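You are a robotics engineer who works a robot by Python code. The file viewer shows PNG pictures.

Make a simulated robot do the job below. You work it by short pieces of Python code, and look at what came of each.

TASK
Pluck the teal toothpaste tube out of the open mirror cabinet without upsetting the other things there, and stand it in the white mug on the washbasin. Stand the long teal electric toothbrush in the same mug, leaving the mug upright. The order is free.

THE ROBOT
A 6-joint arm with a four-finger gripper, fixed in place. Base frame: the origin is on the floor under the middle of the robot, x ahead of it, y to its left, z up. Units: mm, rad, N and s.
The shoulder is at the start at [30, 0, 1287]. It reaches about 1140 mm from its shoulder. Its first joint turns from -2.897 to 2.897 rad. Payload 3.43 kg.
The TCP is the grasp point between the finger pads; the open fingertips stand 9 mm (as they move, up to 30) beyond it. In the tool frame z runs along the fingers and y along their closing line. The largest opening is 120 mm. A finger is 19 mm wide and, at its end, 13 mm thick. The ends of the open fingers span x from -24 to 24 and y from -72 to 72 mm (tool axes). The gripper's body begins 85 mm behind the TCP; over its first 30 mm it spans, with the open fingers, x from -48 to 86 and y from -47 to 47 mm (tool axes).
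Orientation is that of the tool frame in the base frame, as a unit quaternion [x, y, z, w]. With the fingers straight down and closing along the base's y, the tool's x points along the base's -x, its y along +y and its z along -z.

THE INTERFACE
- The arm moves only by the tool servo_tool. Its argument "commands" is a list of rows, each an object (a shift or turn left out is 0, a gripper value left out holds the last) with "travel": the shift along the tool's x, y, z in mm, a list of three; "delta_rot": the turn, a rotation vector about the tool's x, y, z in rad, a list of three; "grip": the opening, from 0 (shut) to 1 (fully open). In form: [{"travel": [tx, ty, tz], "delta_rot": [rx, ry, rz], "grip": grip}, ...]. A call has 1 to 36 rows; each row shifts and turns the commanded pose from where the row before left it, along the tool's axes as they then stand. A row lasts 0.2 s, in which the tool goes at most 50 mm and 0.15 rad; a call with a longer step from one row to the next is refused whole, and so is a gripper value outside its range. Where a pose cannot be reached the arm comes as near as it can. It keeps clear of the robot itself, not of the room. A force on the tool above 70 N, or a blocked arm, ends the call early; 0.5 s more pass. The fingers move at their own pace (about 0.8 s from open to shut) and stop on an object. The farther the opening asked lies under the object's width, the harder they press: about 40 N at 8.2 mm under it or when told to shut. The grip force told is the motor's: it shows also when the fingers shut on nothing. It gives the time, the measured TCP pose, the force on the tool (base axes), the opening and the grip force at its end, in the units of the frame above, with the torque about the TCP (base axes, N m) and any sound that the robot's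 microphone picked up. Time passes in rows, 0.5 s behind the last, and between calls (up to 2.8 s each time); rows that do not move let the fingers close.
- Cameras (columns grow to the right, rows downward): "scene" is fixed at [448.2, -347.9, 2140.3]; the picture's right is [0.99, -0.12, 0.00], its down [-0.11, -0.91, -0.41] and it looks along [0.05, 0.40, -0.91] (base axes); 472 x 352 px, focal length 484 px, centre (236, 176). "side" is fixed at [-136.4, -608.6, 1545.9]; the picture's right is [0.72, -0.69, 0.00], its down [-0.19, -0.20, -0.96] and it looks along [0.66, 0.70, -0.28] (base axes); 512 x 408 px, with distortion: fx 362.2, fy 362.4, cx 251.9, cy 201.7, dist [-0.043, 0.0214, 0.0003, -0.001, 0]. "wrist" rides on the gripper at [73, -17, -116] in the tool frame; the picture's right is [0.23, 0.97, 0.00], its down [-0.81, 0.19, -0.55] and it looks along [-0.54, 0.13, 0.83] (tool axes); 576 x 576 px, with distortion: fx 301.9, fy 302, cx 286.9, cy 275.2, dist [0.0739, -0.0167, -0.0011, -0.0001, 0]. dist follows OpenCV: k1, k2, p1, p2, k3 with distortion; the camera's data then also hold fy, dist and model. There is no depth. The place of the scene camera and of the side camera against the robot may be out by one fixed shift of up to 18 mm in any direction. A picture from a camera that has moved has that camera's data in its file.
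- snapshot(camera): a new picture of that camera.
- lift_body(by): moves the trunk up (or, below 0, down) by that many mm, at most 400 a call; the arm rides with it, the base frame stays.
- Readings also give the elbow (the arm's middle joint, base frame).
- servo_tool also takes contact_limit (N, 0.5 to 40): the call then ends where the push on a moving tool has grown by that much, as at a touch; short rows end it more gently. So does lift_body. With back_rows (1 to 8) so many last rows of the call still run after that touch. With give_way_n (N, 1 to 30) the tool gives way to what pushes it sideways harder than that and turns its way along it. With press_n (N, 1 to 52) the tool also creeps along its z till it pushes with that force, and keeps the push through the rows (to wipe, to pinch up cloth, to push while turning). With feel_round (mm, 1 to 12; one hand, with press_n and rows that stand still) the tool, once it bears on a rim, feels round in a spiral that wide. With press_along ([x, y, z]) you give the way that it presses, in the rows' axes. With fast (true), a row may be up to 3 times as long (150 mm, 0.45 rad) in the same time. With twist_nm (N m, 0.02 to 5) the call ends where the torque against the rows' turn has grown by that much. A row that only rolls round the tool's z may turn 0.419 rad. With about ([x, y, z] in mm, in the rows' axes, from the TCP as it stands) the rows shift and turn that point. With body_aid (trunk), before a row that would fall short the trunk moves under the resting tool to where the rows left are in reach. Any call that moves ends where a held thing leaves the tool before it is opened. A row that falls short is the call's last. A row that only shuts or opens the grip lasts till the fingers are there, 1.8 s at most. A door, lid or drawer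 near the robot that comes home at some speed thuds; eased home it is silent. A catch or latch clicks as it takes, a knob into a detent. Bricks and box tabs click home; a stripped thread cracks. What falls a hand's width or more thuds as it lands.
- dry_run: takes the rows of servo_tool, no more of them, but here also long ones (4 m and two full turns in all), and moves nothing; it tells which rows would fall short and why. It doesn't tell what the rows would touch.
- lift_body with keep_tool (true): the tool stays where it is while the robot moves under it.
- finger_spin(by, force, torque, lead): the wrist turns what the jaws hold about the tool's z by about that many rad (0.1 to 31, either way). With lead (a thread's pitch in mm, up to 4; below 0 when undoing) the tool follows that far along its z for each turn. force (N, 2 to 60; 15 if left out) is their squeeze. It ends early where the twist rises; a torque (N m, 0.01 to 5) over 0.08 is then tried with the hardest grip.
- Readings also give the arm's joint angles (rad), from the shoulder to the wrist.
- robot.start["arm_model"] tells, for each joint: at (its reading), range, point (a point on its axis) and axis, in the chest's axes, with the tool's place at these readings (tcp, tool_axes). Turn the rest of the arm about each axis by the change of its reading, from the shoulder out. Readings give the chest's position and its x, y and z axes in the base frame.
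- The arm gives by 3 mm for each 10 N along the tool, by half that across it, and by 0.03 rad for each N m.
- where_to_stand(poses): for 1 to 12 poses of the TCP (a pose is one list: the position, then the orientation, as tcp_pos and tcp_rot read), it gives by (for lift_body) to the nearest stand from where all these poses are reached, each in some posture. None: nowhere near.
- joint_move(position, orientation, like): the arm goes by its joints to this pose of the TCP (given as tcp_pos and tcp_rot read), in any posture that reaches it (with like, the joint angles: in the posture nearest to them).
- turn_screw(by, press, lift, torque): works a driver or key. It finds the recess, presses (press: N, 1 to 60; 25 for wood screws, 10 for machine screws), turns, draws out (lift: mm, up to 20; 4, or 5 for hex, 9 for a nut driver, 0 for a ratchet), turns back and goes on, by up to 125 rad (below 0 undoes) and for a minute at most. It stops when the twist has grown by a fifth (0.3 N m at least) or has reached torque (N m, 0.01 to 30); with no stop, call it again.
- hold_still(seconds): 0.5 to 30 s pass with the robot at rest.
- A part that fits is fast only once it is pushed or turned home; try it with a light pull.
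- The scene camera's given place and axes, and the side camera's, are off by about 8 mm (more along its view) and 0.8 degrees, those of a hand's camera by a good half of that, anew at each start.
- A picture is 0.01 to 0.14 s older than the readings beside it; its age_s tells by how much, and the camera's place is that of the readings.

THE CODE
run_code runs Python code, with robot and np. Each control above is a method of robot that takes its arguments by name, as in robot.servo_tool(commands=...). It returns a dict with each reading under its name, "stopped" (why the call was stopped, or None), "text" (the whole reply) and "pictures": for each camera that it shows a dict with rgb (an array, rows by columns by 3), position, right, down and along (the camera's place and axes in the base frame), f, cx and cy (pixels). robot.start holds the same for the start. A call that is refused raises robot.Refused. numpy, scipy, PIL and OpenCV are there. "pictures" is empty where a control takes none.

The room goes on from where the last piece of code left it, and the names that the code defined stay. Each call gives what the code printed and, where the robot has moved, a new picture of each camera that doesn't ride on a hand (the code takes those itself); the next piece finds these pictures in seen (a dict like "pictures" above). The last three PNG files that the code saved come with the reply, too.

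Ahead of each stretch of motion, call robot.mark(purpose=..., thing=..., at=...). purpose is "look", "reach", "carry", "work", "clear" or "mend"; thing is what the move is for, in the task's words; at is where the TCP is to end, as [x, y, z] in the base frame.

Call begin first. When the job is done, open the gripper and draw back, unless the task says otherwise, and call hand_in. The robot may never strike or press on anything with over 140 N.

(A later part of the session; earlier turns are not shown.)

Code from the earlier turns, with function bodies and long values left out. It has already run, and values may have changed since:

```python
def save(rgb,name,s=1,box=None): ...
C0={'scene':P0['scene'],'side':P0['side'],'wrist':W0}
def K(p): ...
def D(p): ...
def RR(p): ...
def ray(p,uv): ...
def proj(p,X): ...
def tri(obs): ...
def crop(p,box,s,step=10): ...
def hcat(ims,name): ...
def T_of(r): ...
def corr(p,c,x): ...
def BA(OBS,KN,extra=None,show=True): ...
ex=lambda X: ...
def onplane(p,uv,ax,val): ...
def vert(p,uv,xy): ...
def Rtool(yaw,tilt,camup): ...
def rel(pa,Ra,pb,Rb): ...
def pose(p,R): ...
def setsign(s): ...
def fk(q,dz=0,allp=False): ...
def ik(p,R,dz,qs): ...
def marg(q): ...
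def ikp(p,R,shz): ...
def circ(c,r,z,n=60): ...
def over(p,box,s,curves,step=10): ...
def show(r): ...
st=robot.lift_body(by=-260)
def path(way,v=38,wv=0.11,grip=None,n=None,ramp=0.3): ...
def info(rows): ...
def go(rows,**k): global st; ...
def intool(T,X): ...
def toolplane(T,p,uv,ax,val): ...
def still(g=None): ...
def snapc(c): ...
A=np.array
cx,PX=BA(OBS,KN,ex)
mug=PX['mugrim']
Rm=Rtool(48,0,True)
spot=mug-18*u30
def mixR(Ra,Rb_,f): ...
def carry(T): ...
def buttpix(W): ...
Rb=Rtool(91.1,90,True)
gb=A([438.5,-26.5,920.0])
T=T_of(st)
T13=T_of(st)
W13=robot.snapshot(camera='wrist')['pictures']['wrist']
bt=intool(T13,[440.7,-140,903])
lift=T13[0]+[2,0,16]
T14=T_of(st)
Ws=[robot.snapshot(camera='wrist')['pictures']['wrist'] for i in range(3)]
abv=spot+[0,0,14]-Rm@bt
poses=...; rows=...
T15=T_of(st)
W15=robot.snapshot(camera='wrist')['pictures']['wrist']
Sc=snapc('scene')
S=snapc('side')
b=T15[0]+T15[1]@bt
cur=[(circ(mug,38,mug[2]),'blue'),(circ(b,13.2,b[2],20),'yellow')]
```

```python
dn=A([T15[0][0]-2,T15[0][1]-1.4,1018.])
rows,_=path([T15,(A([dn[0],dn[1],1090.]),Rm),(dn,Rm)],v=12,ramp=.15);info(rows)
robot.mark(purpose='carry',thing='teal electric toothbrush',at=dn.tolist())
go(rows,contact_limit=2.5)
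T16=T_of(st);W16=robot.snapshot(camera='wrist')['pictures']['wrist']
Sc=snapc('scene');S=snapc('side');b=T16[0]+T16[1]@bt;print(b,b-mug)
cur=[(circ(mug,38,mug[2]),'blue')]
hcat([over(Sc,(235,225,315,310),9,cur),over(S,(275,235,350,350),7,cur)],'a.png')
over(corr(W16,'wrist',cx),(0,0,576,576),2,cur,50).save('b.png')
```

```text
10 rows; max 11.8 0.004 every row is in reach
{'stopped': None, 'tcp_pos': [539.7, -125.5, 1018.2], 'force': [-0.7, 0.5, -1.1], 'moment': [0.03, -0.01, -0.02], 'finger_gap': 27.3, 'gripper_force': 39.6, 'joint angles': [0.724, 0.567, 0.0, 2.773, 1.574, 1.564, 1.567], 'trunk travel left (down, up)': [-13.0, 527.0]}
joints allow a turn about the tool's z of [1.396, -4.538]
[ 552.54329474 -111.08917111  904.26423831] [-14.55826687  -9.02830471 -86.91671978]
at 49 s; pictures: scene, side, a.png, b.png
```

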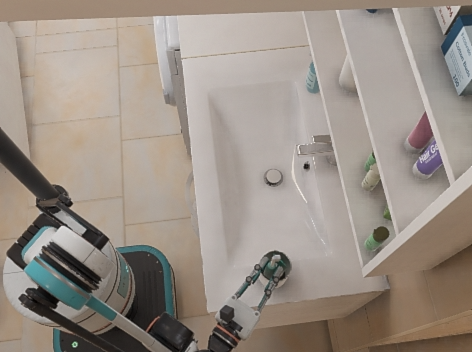

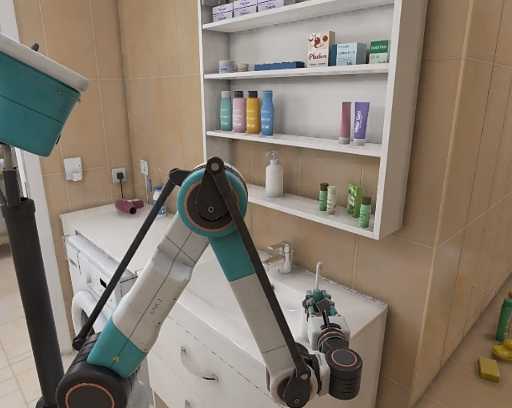

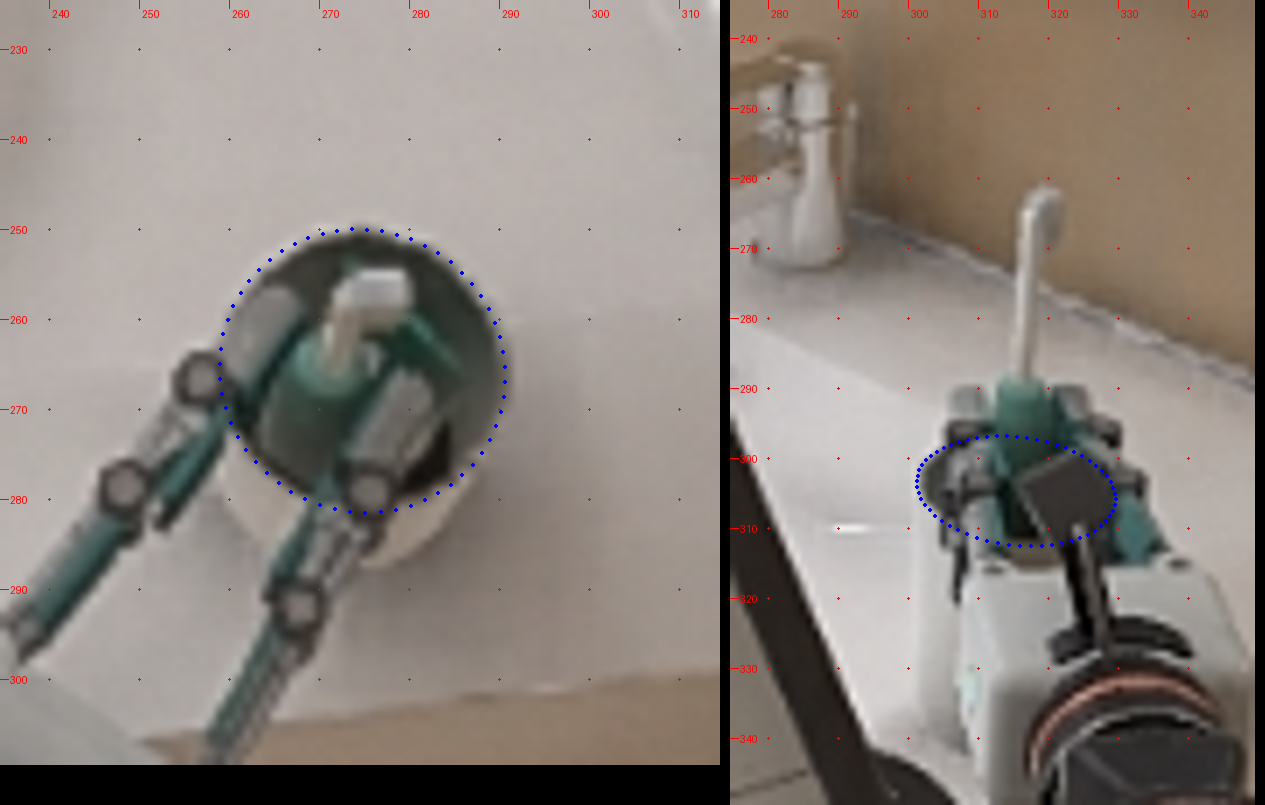

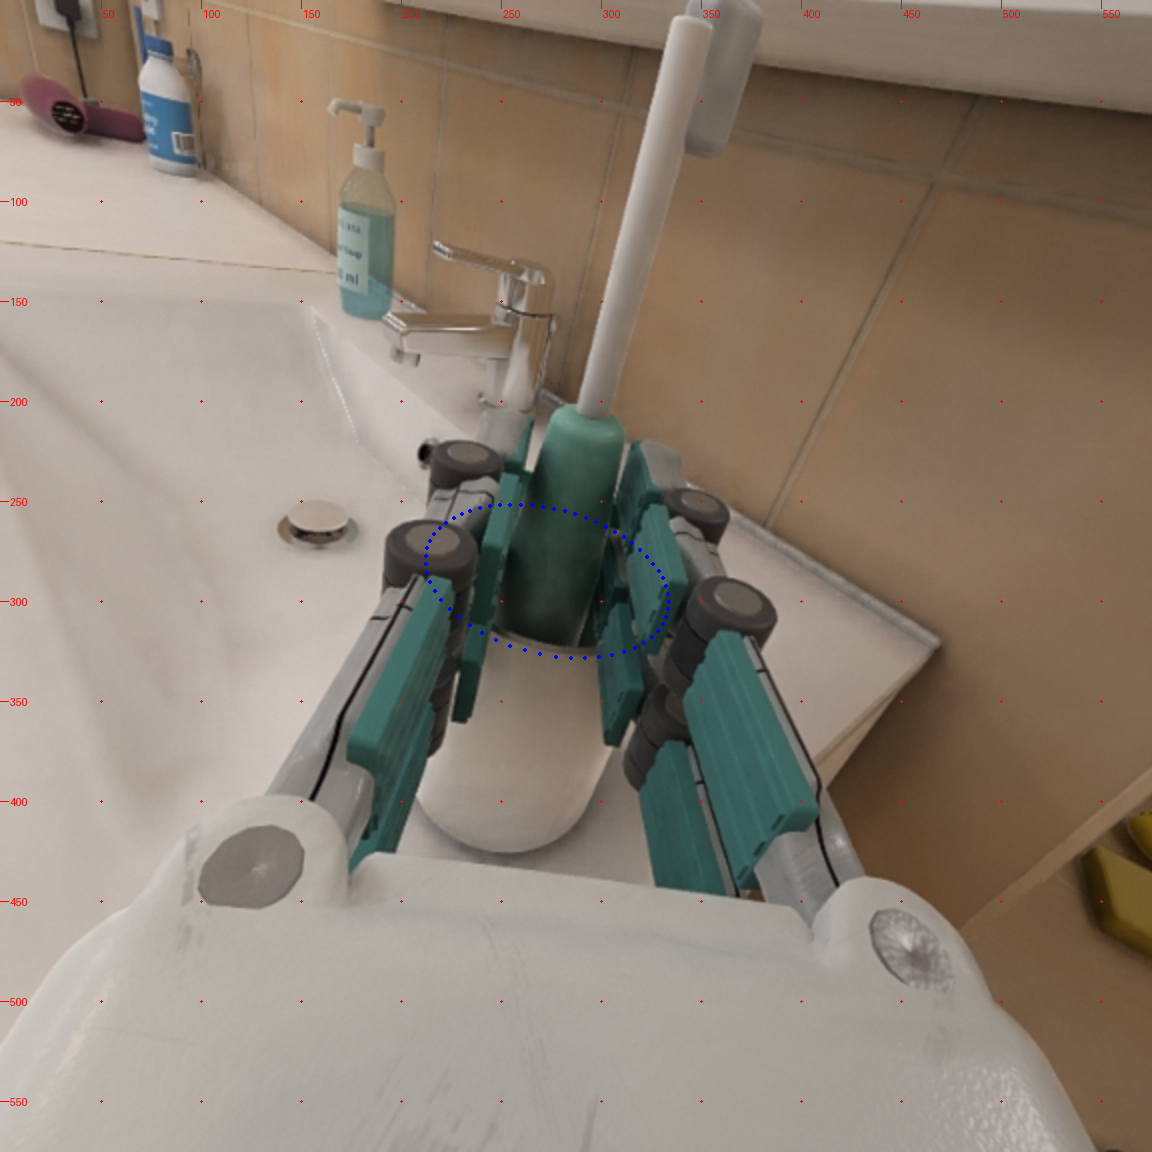

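```python
h=Rm[:,2]; out=T16[0]-h*110+[0,0,70]
rows=[still(.26),still(),still(),still(.42)]+path([T16,(T16[0]-h*50+[0,0,14],Rm),(out,Rm)],v=22,grip=(.42,1,.35,.9))[0]
info(rows)
robot.mark(purpose='clear',thing='teal electric toothbrush',at=out.tolist())
go(rows)
T17=T_of(st);W17=robot.snapshot(camera='wrist')['pictures']['wrist']
Sc=snapc('scene');S=snapc('side')
hcat([over(Sc,(235,225,315,310),9,cur),over(S,(275,235,350,350),7,cur)],'a.png')
over(corr(W17,'wrist',cx),(0,0,576,576),2,cur,50).save('b.png')
```

```text
13 rows; max 20.6 0.003 every row is in reach
{'stopped': None, 'tcp_pos': [464.9, -205.7, 1087.2], 'force': [0.0, -0.6, 1.0], 'moment': [0.01, -0.01, 0.04], 'finger_gap': 119.5, 'gripper_force': 0.1, 'joint angles': [0.958, 0.393, 0.0, 2.559, 1.569, 1.791, 1.564], 'trunk travel left (down, up)': [-13.0, 527.0]}
joints allow a turn about the tool's z of [1.396, -4.538]
at 52 s; pictures: scene, side, a.png, b.png
```

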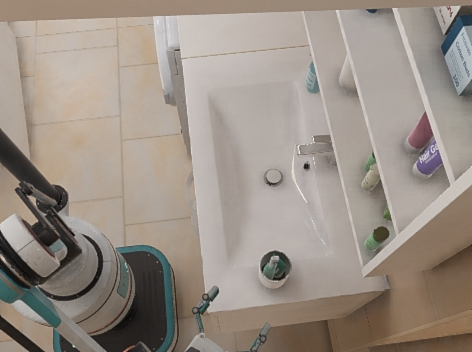

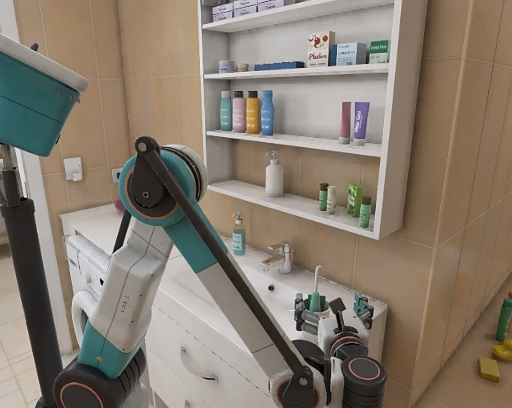

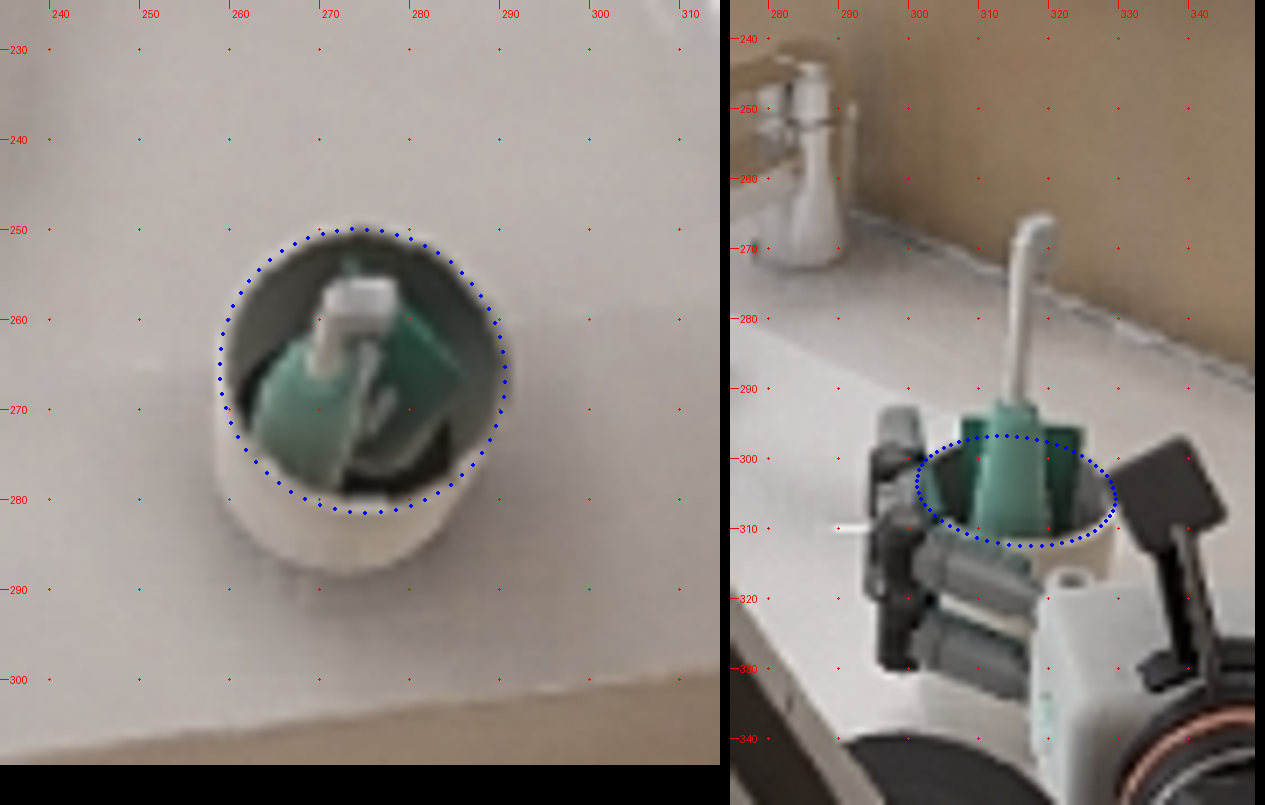

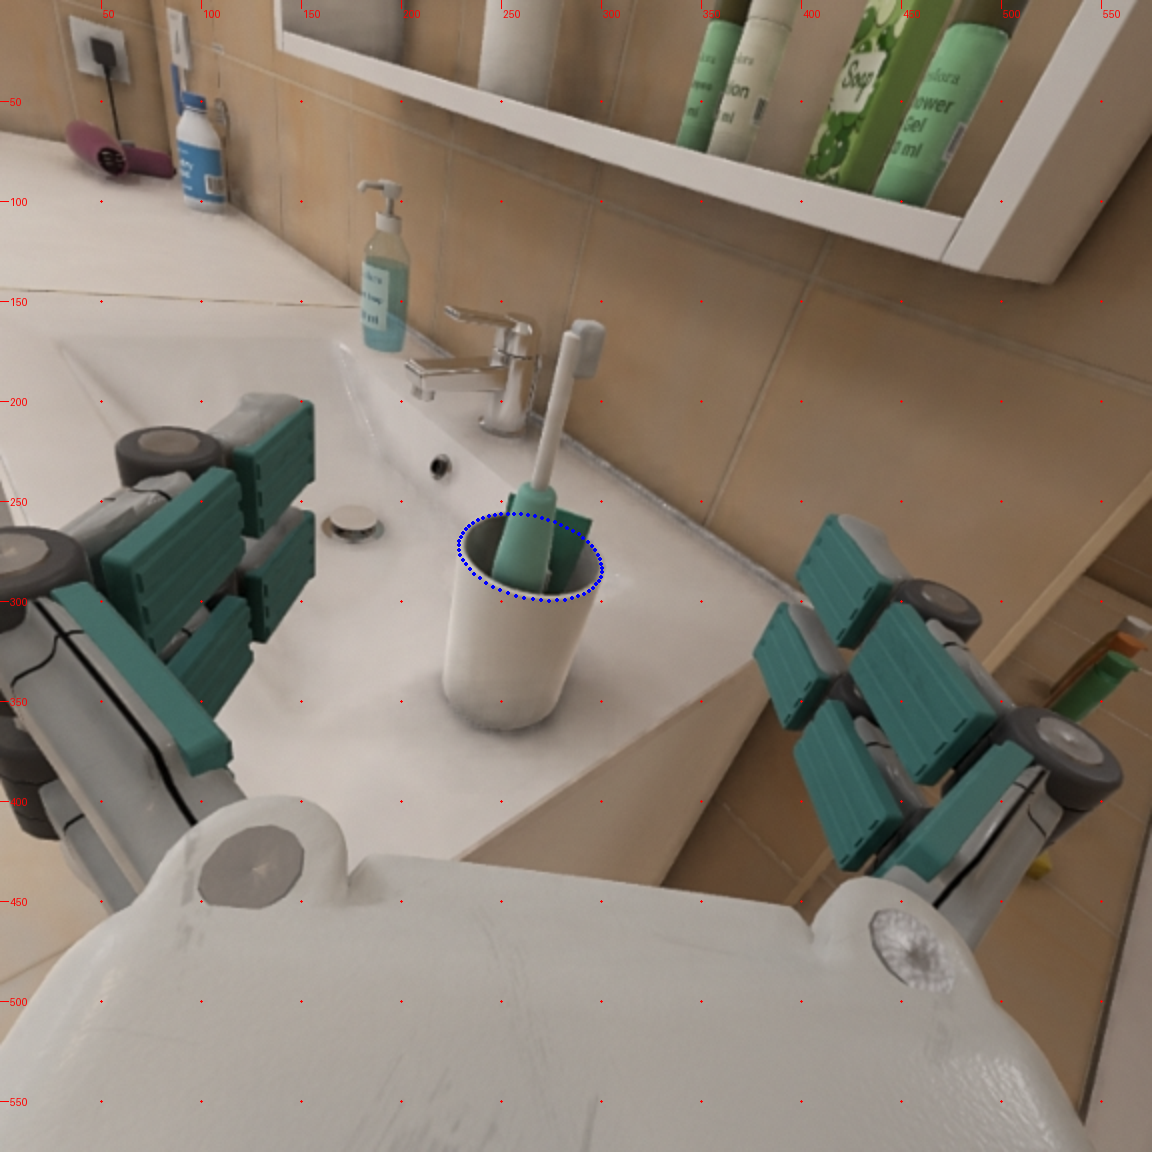

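```python
r=robot.hold_still(seconds=1);print(r['text'])
W18=robot.snapshot(camera='wrist')['pictures']['wrist'];S=snapc('side');Sc=snapc('scene')
hcat([crop(W17,(205,150,325,380),4,50),crop(W18,(205,150,325,380),4,50)],'a.png')
hcat([crop(C0['side'],(195,0,420,280),3,50),crop(S,(195,0,420,280),3,50)],'b.png')
hcat([crop(C0['scene'],(240,0,472,310),3,50),crop(Sc,(240,0,472,310),3,50)],'c.png')
```

```text
time: 53.3
tcp_pos: [465.1, -205.8, 1086.9]
tcp_rot: [0.646, 0.287, 0.647, -0.285]
force: [0.2, -0.9, 1.2]
mean force: [0.14, 0.18, -0.11]
moment: [0.0, 0.0, -0.02]
finger_gap: 119.5
gripper_force: 0.0
joint angles: [0.958, 0.394, 0.0, 2.56, 1.571, 1.789, 1.566]
elbow: [122.3, -130.7, 1408.1]
trunk travel left (down, up): [-13.0, 527.0]
chest position: [2.6, -1.0, 1026.4]
chest axes: [[1.0, 0.0, -0.0017], [0.0, 1.0, 0.001], [0.0017, -0.001, 1.0]]
at 53 s; pictures: scene, side, a.png, b.png, c.png
```

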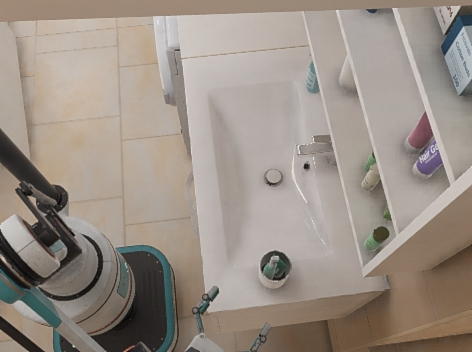

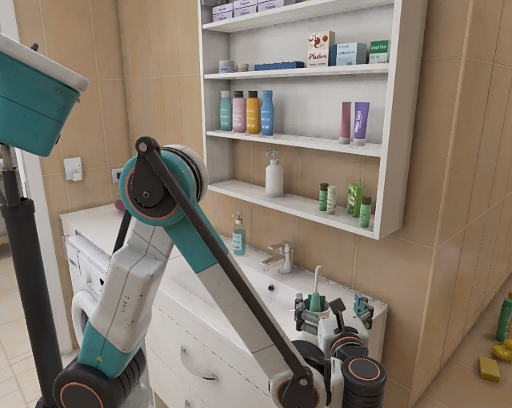

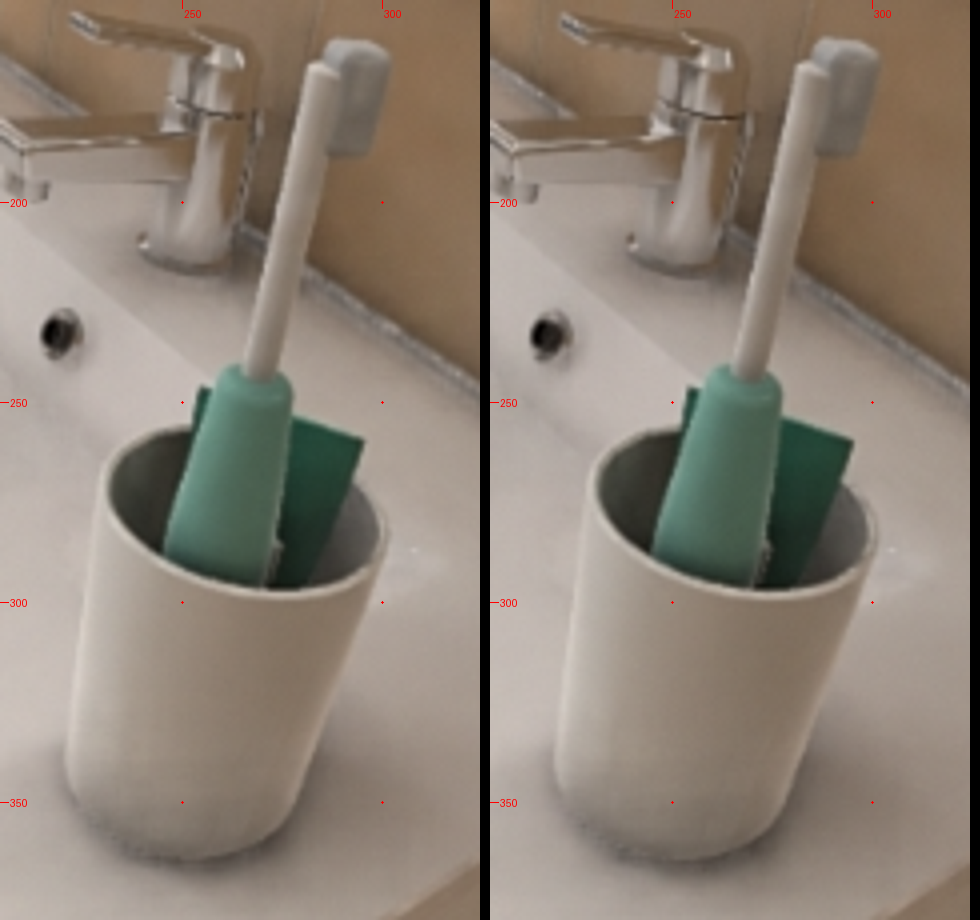

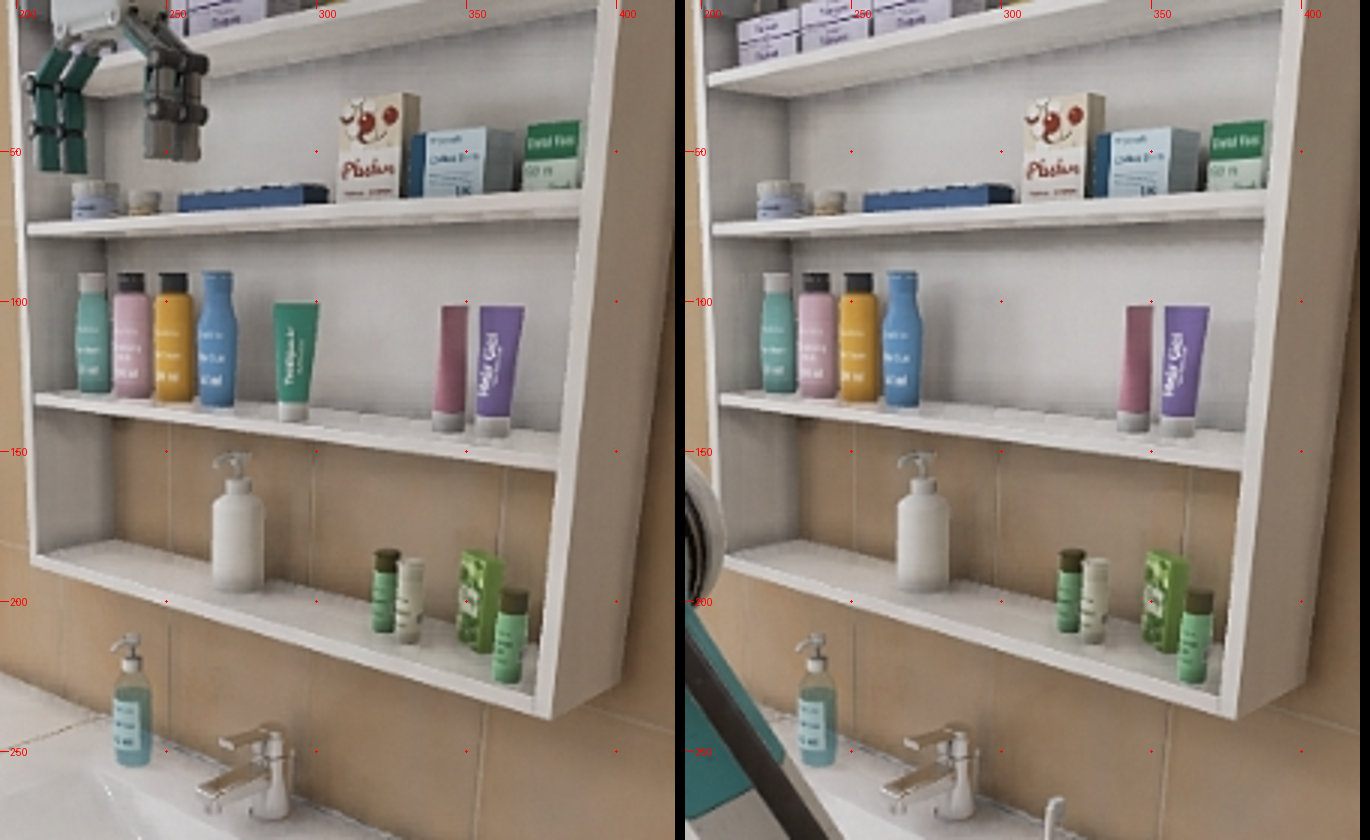

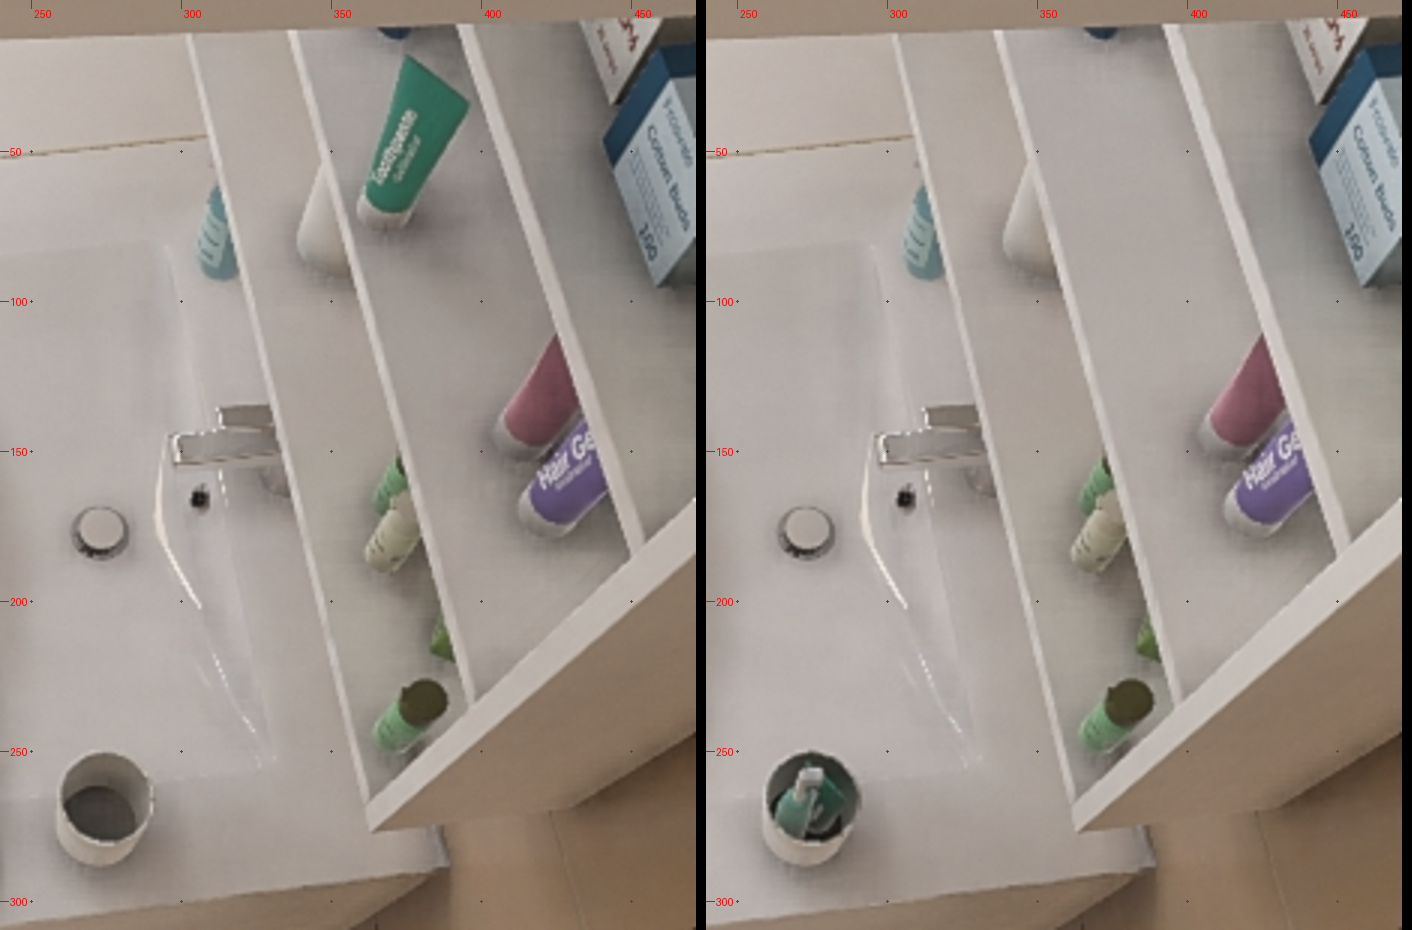

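Request:
hand_in()

```text
Handed in.
```

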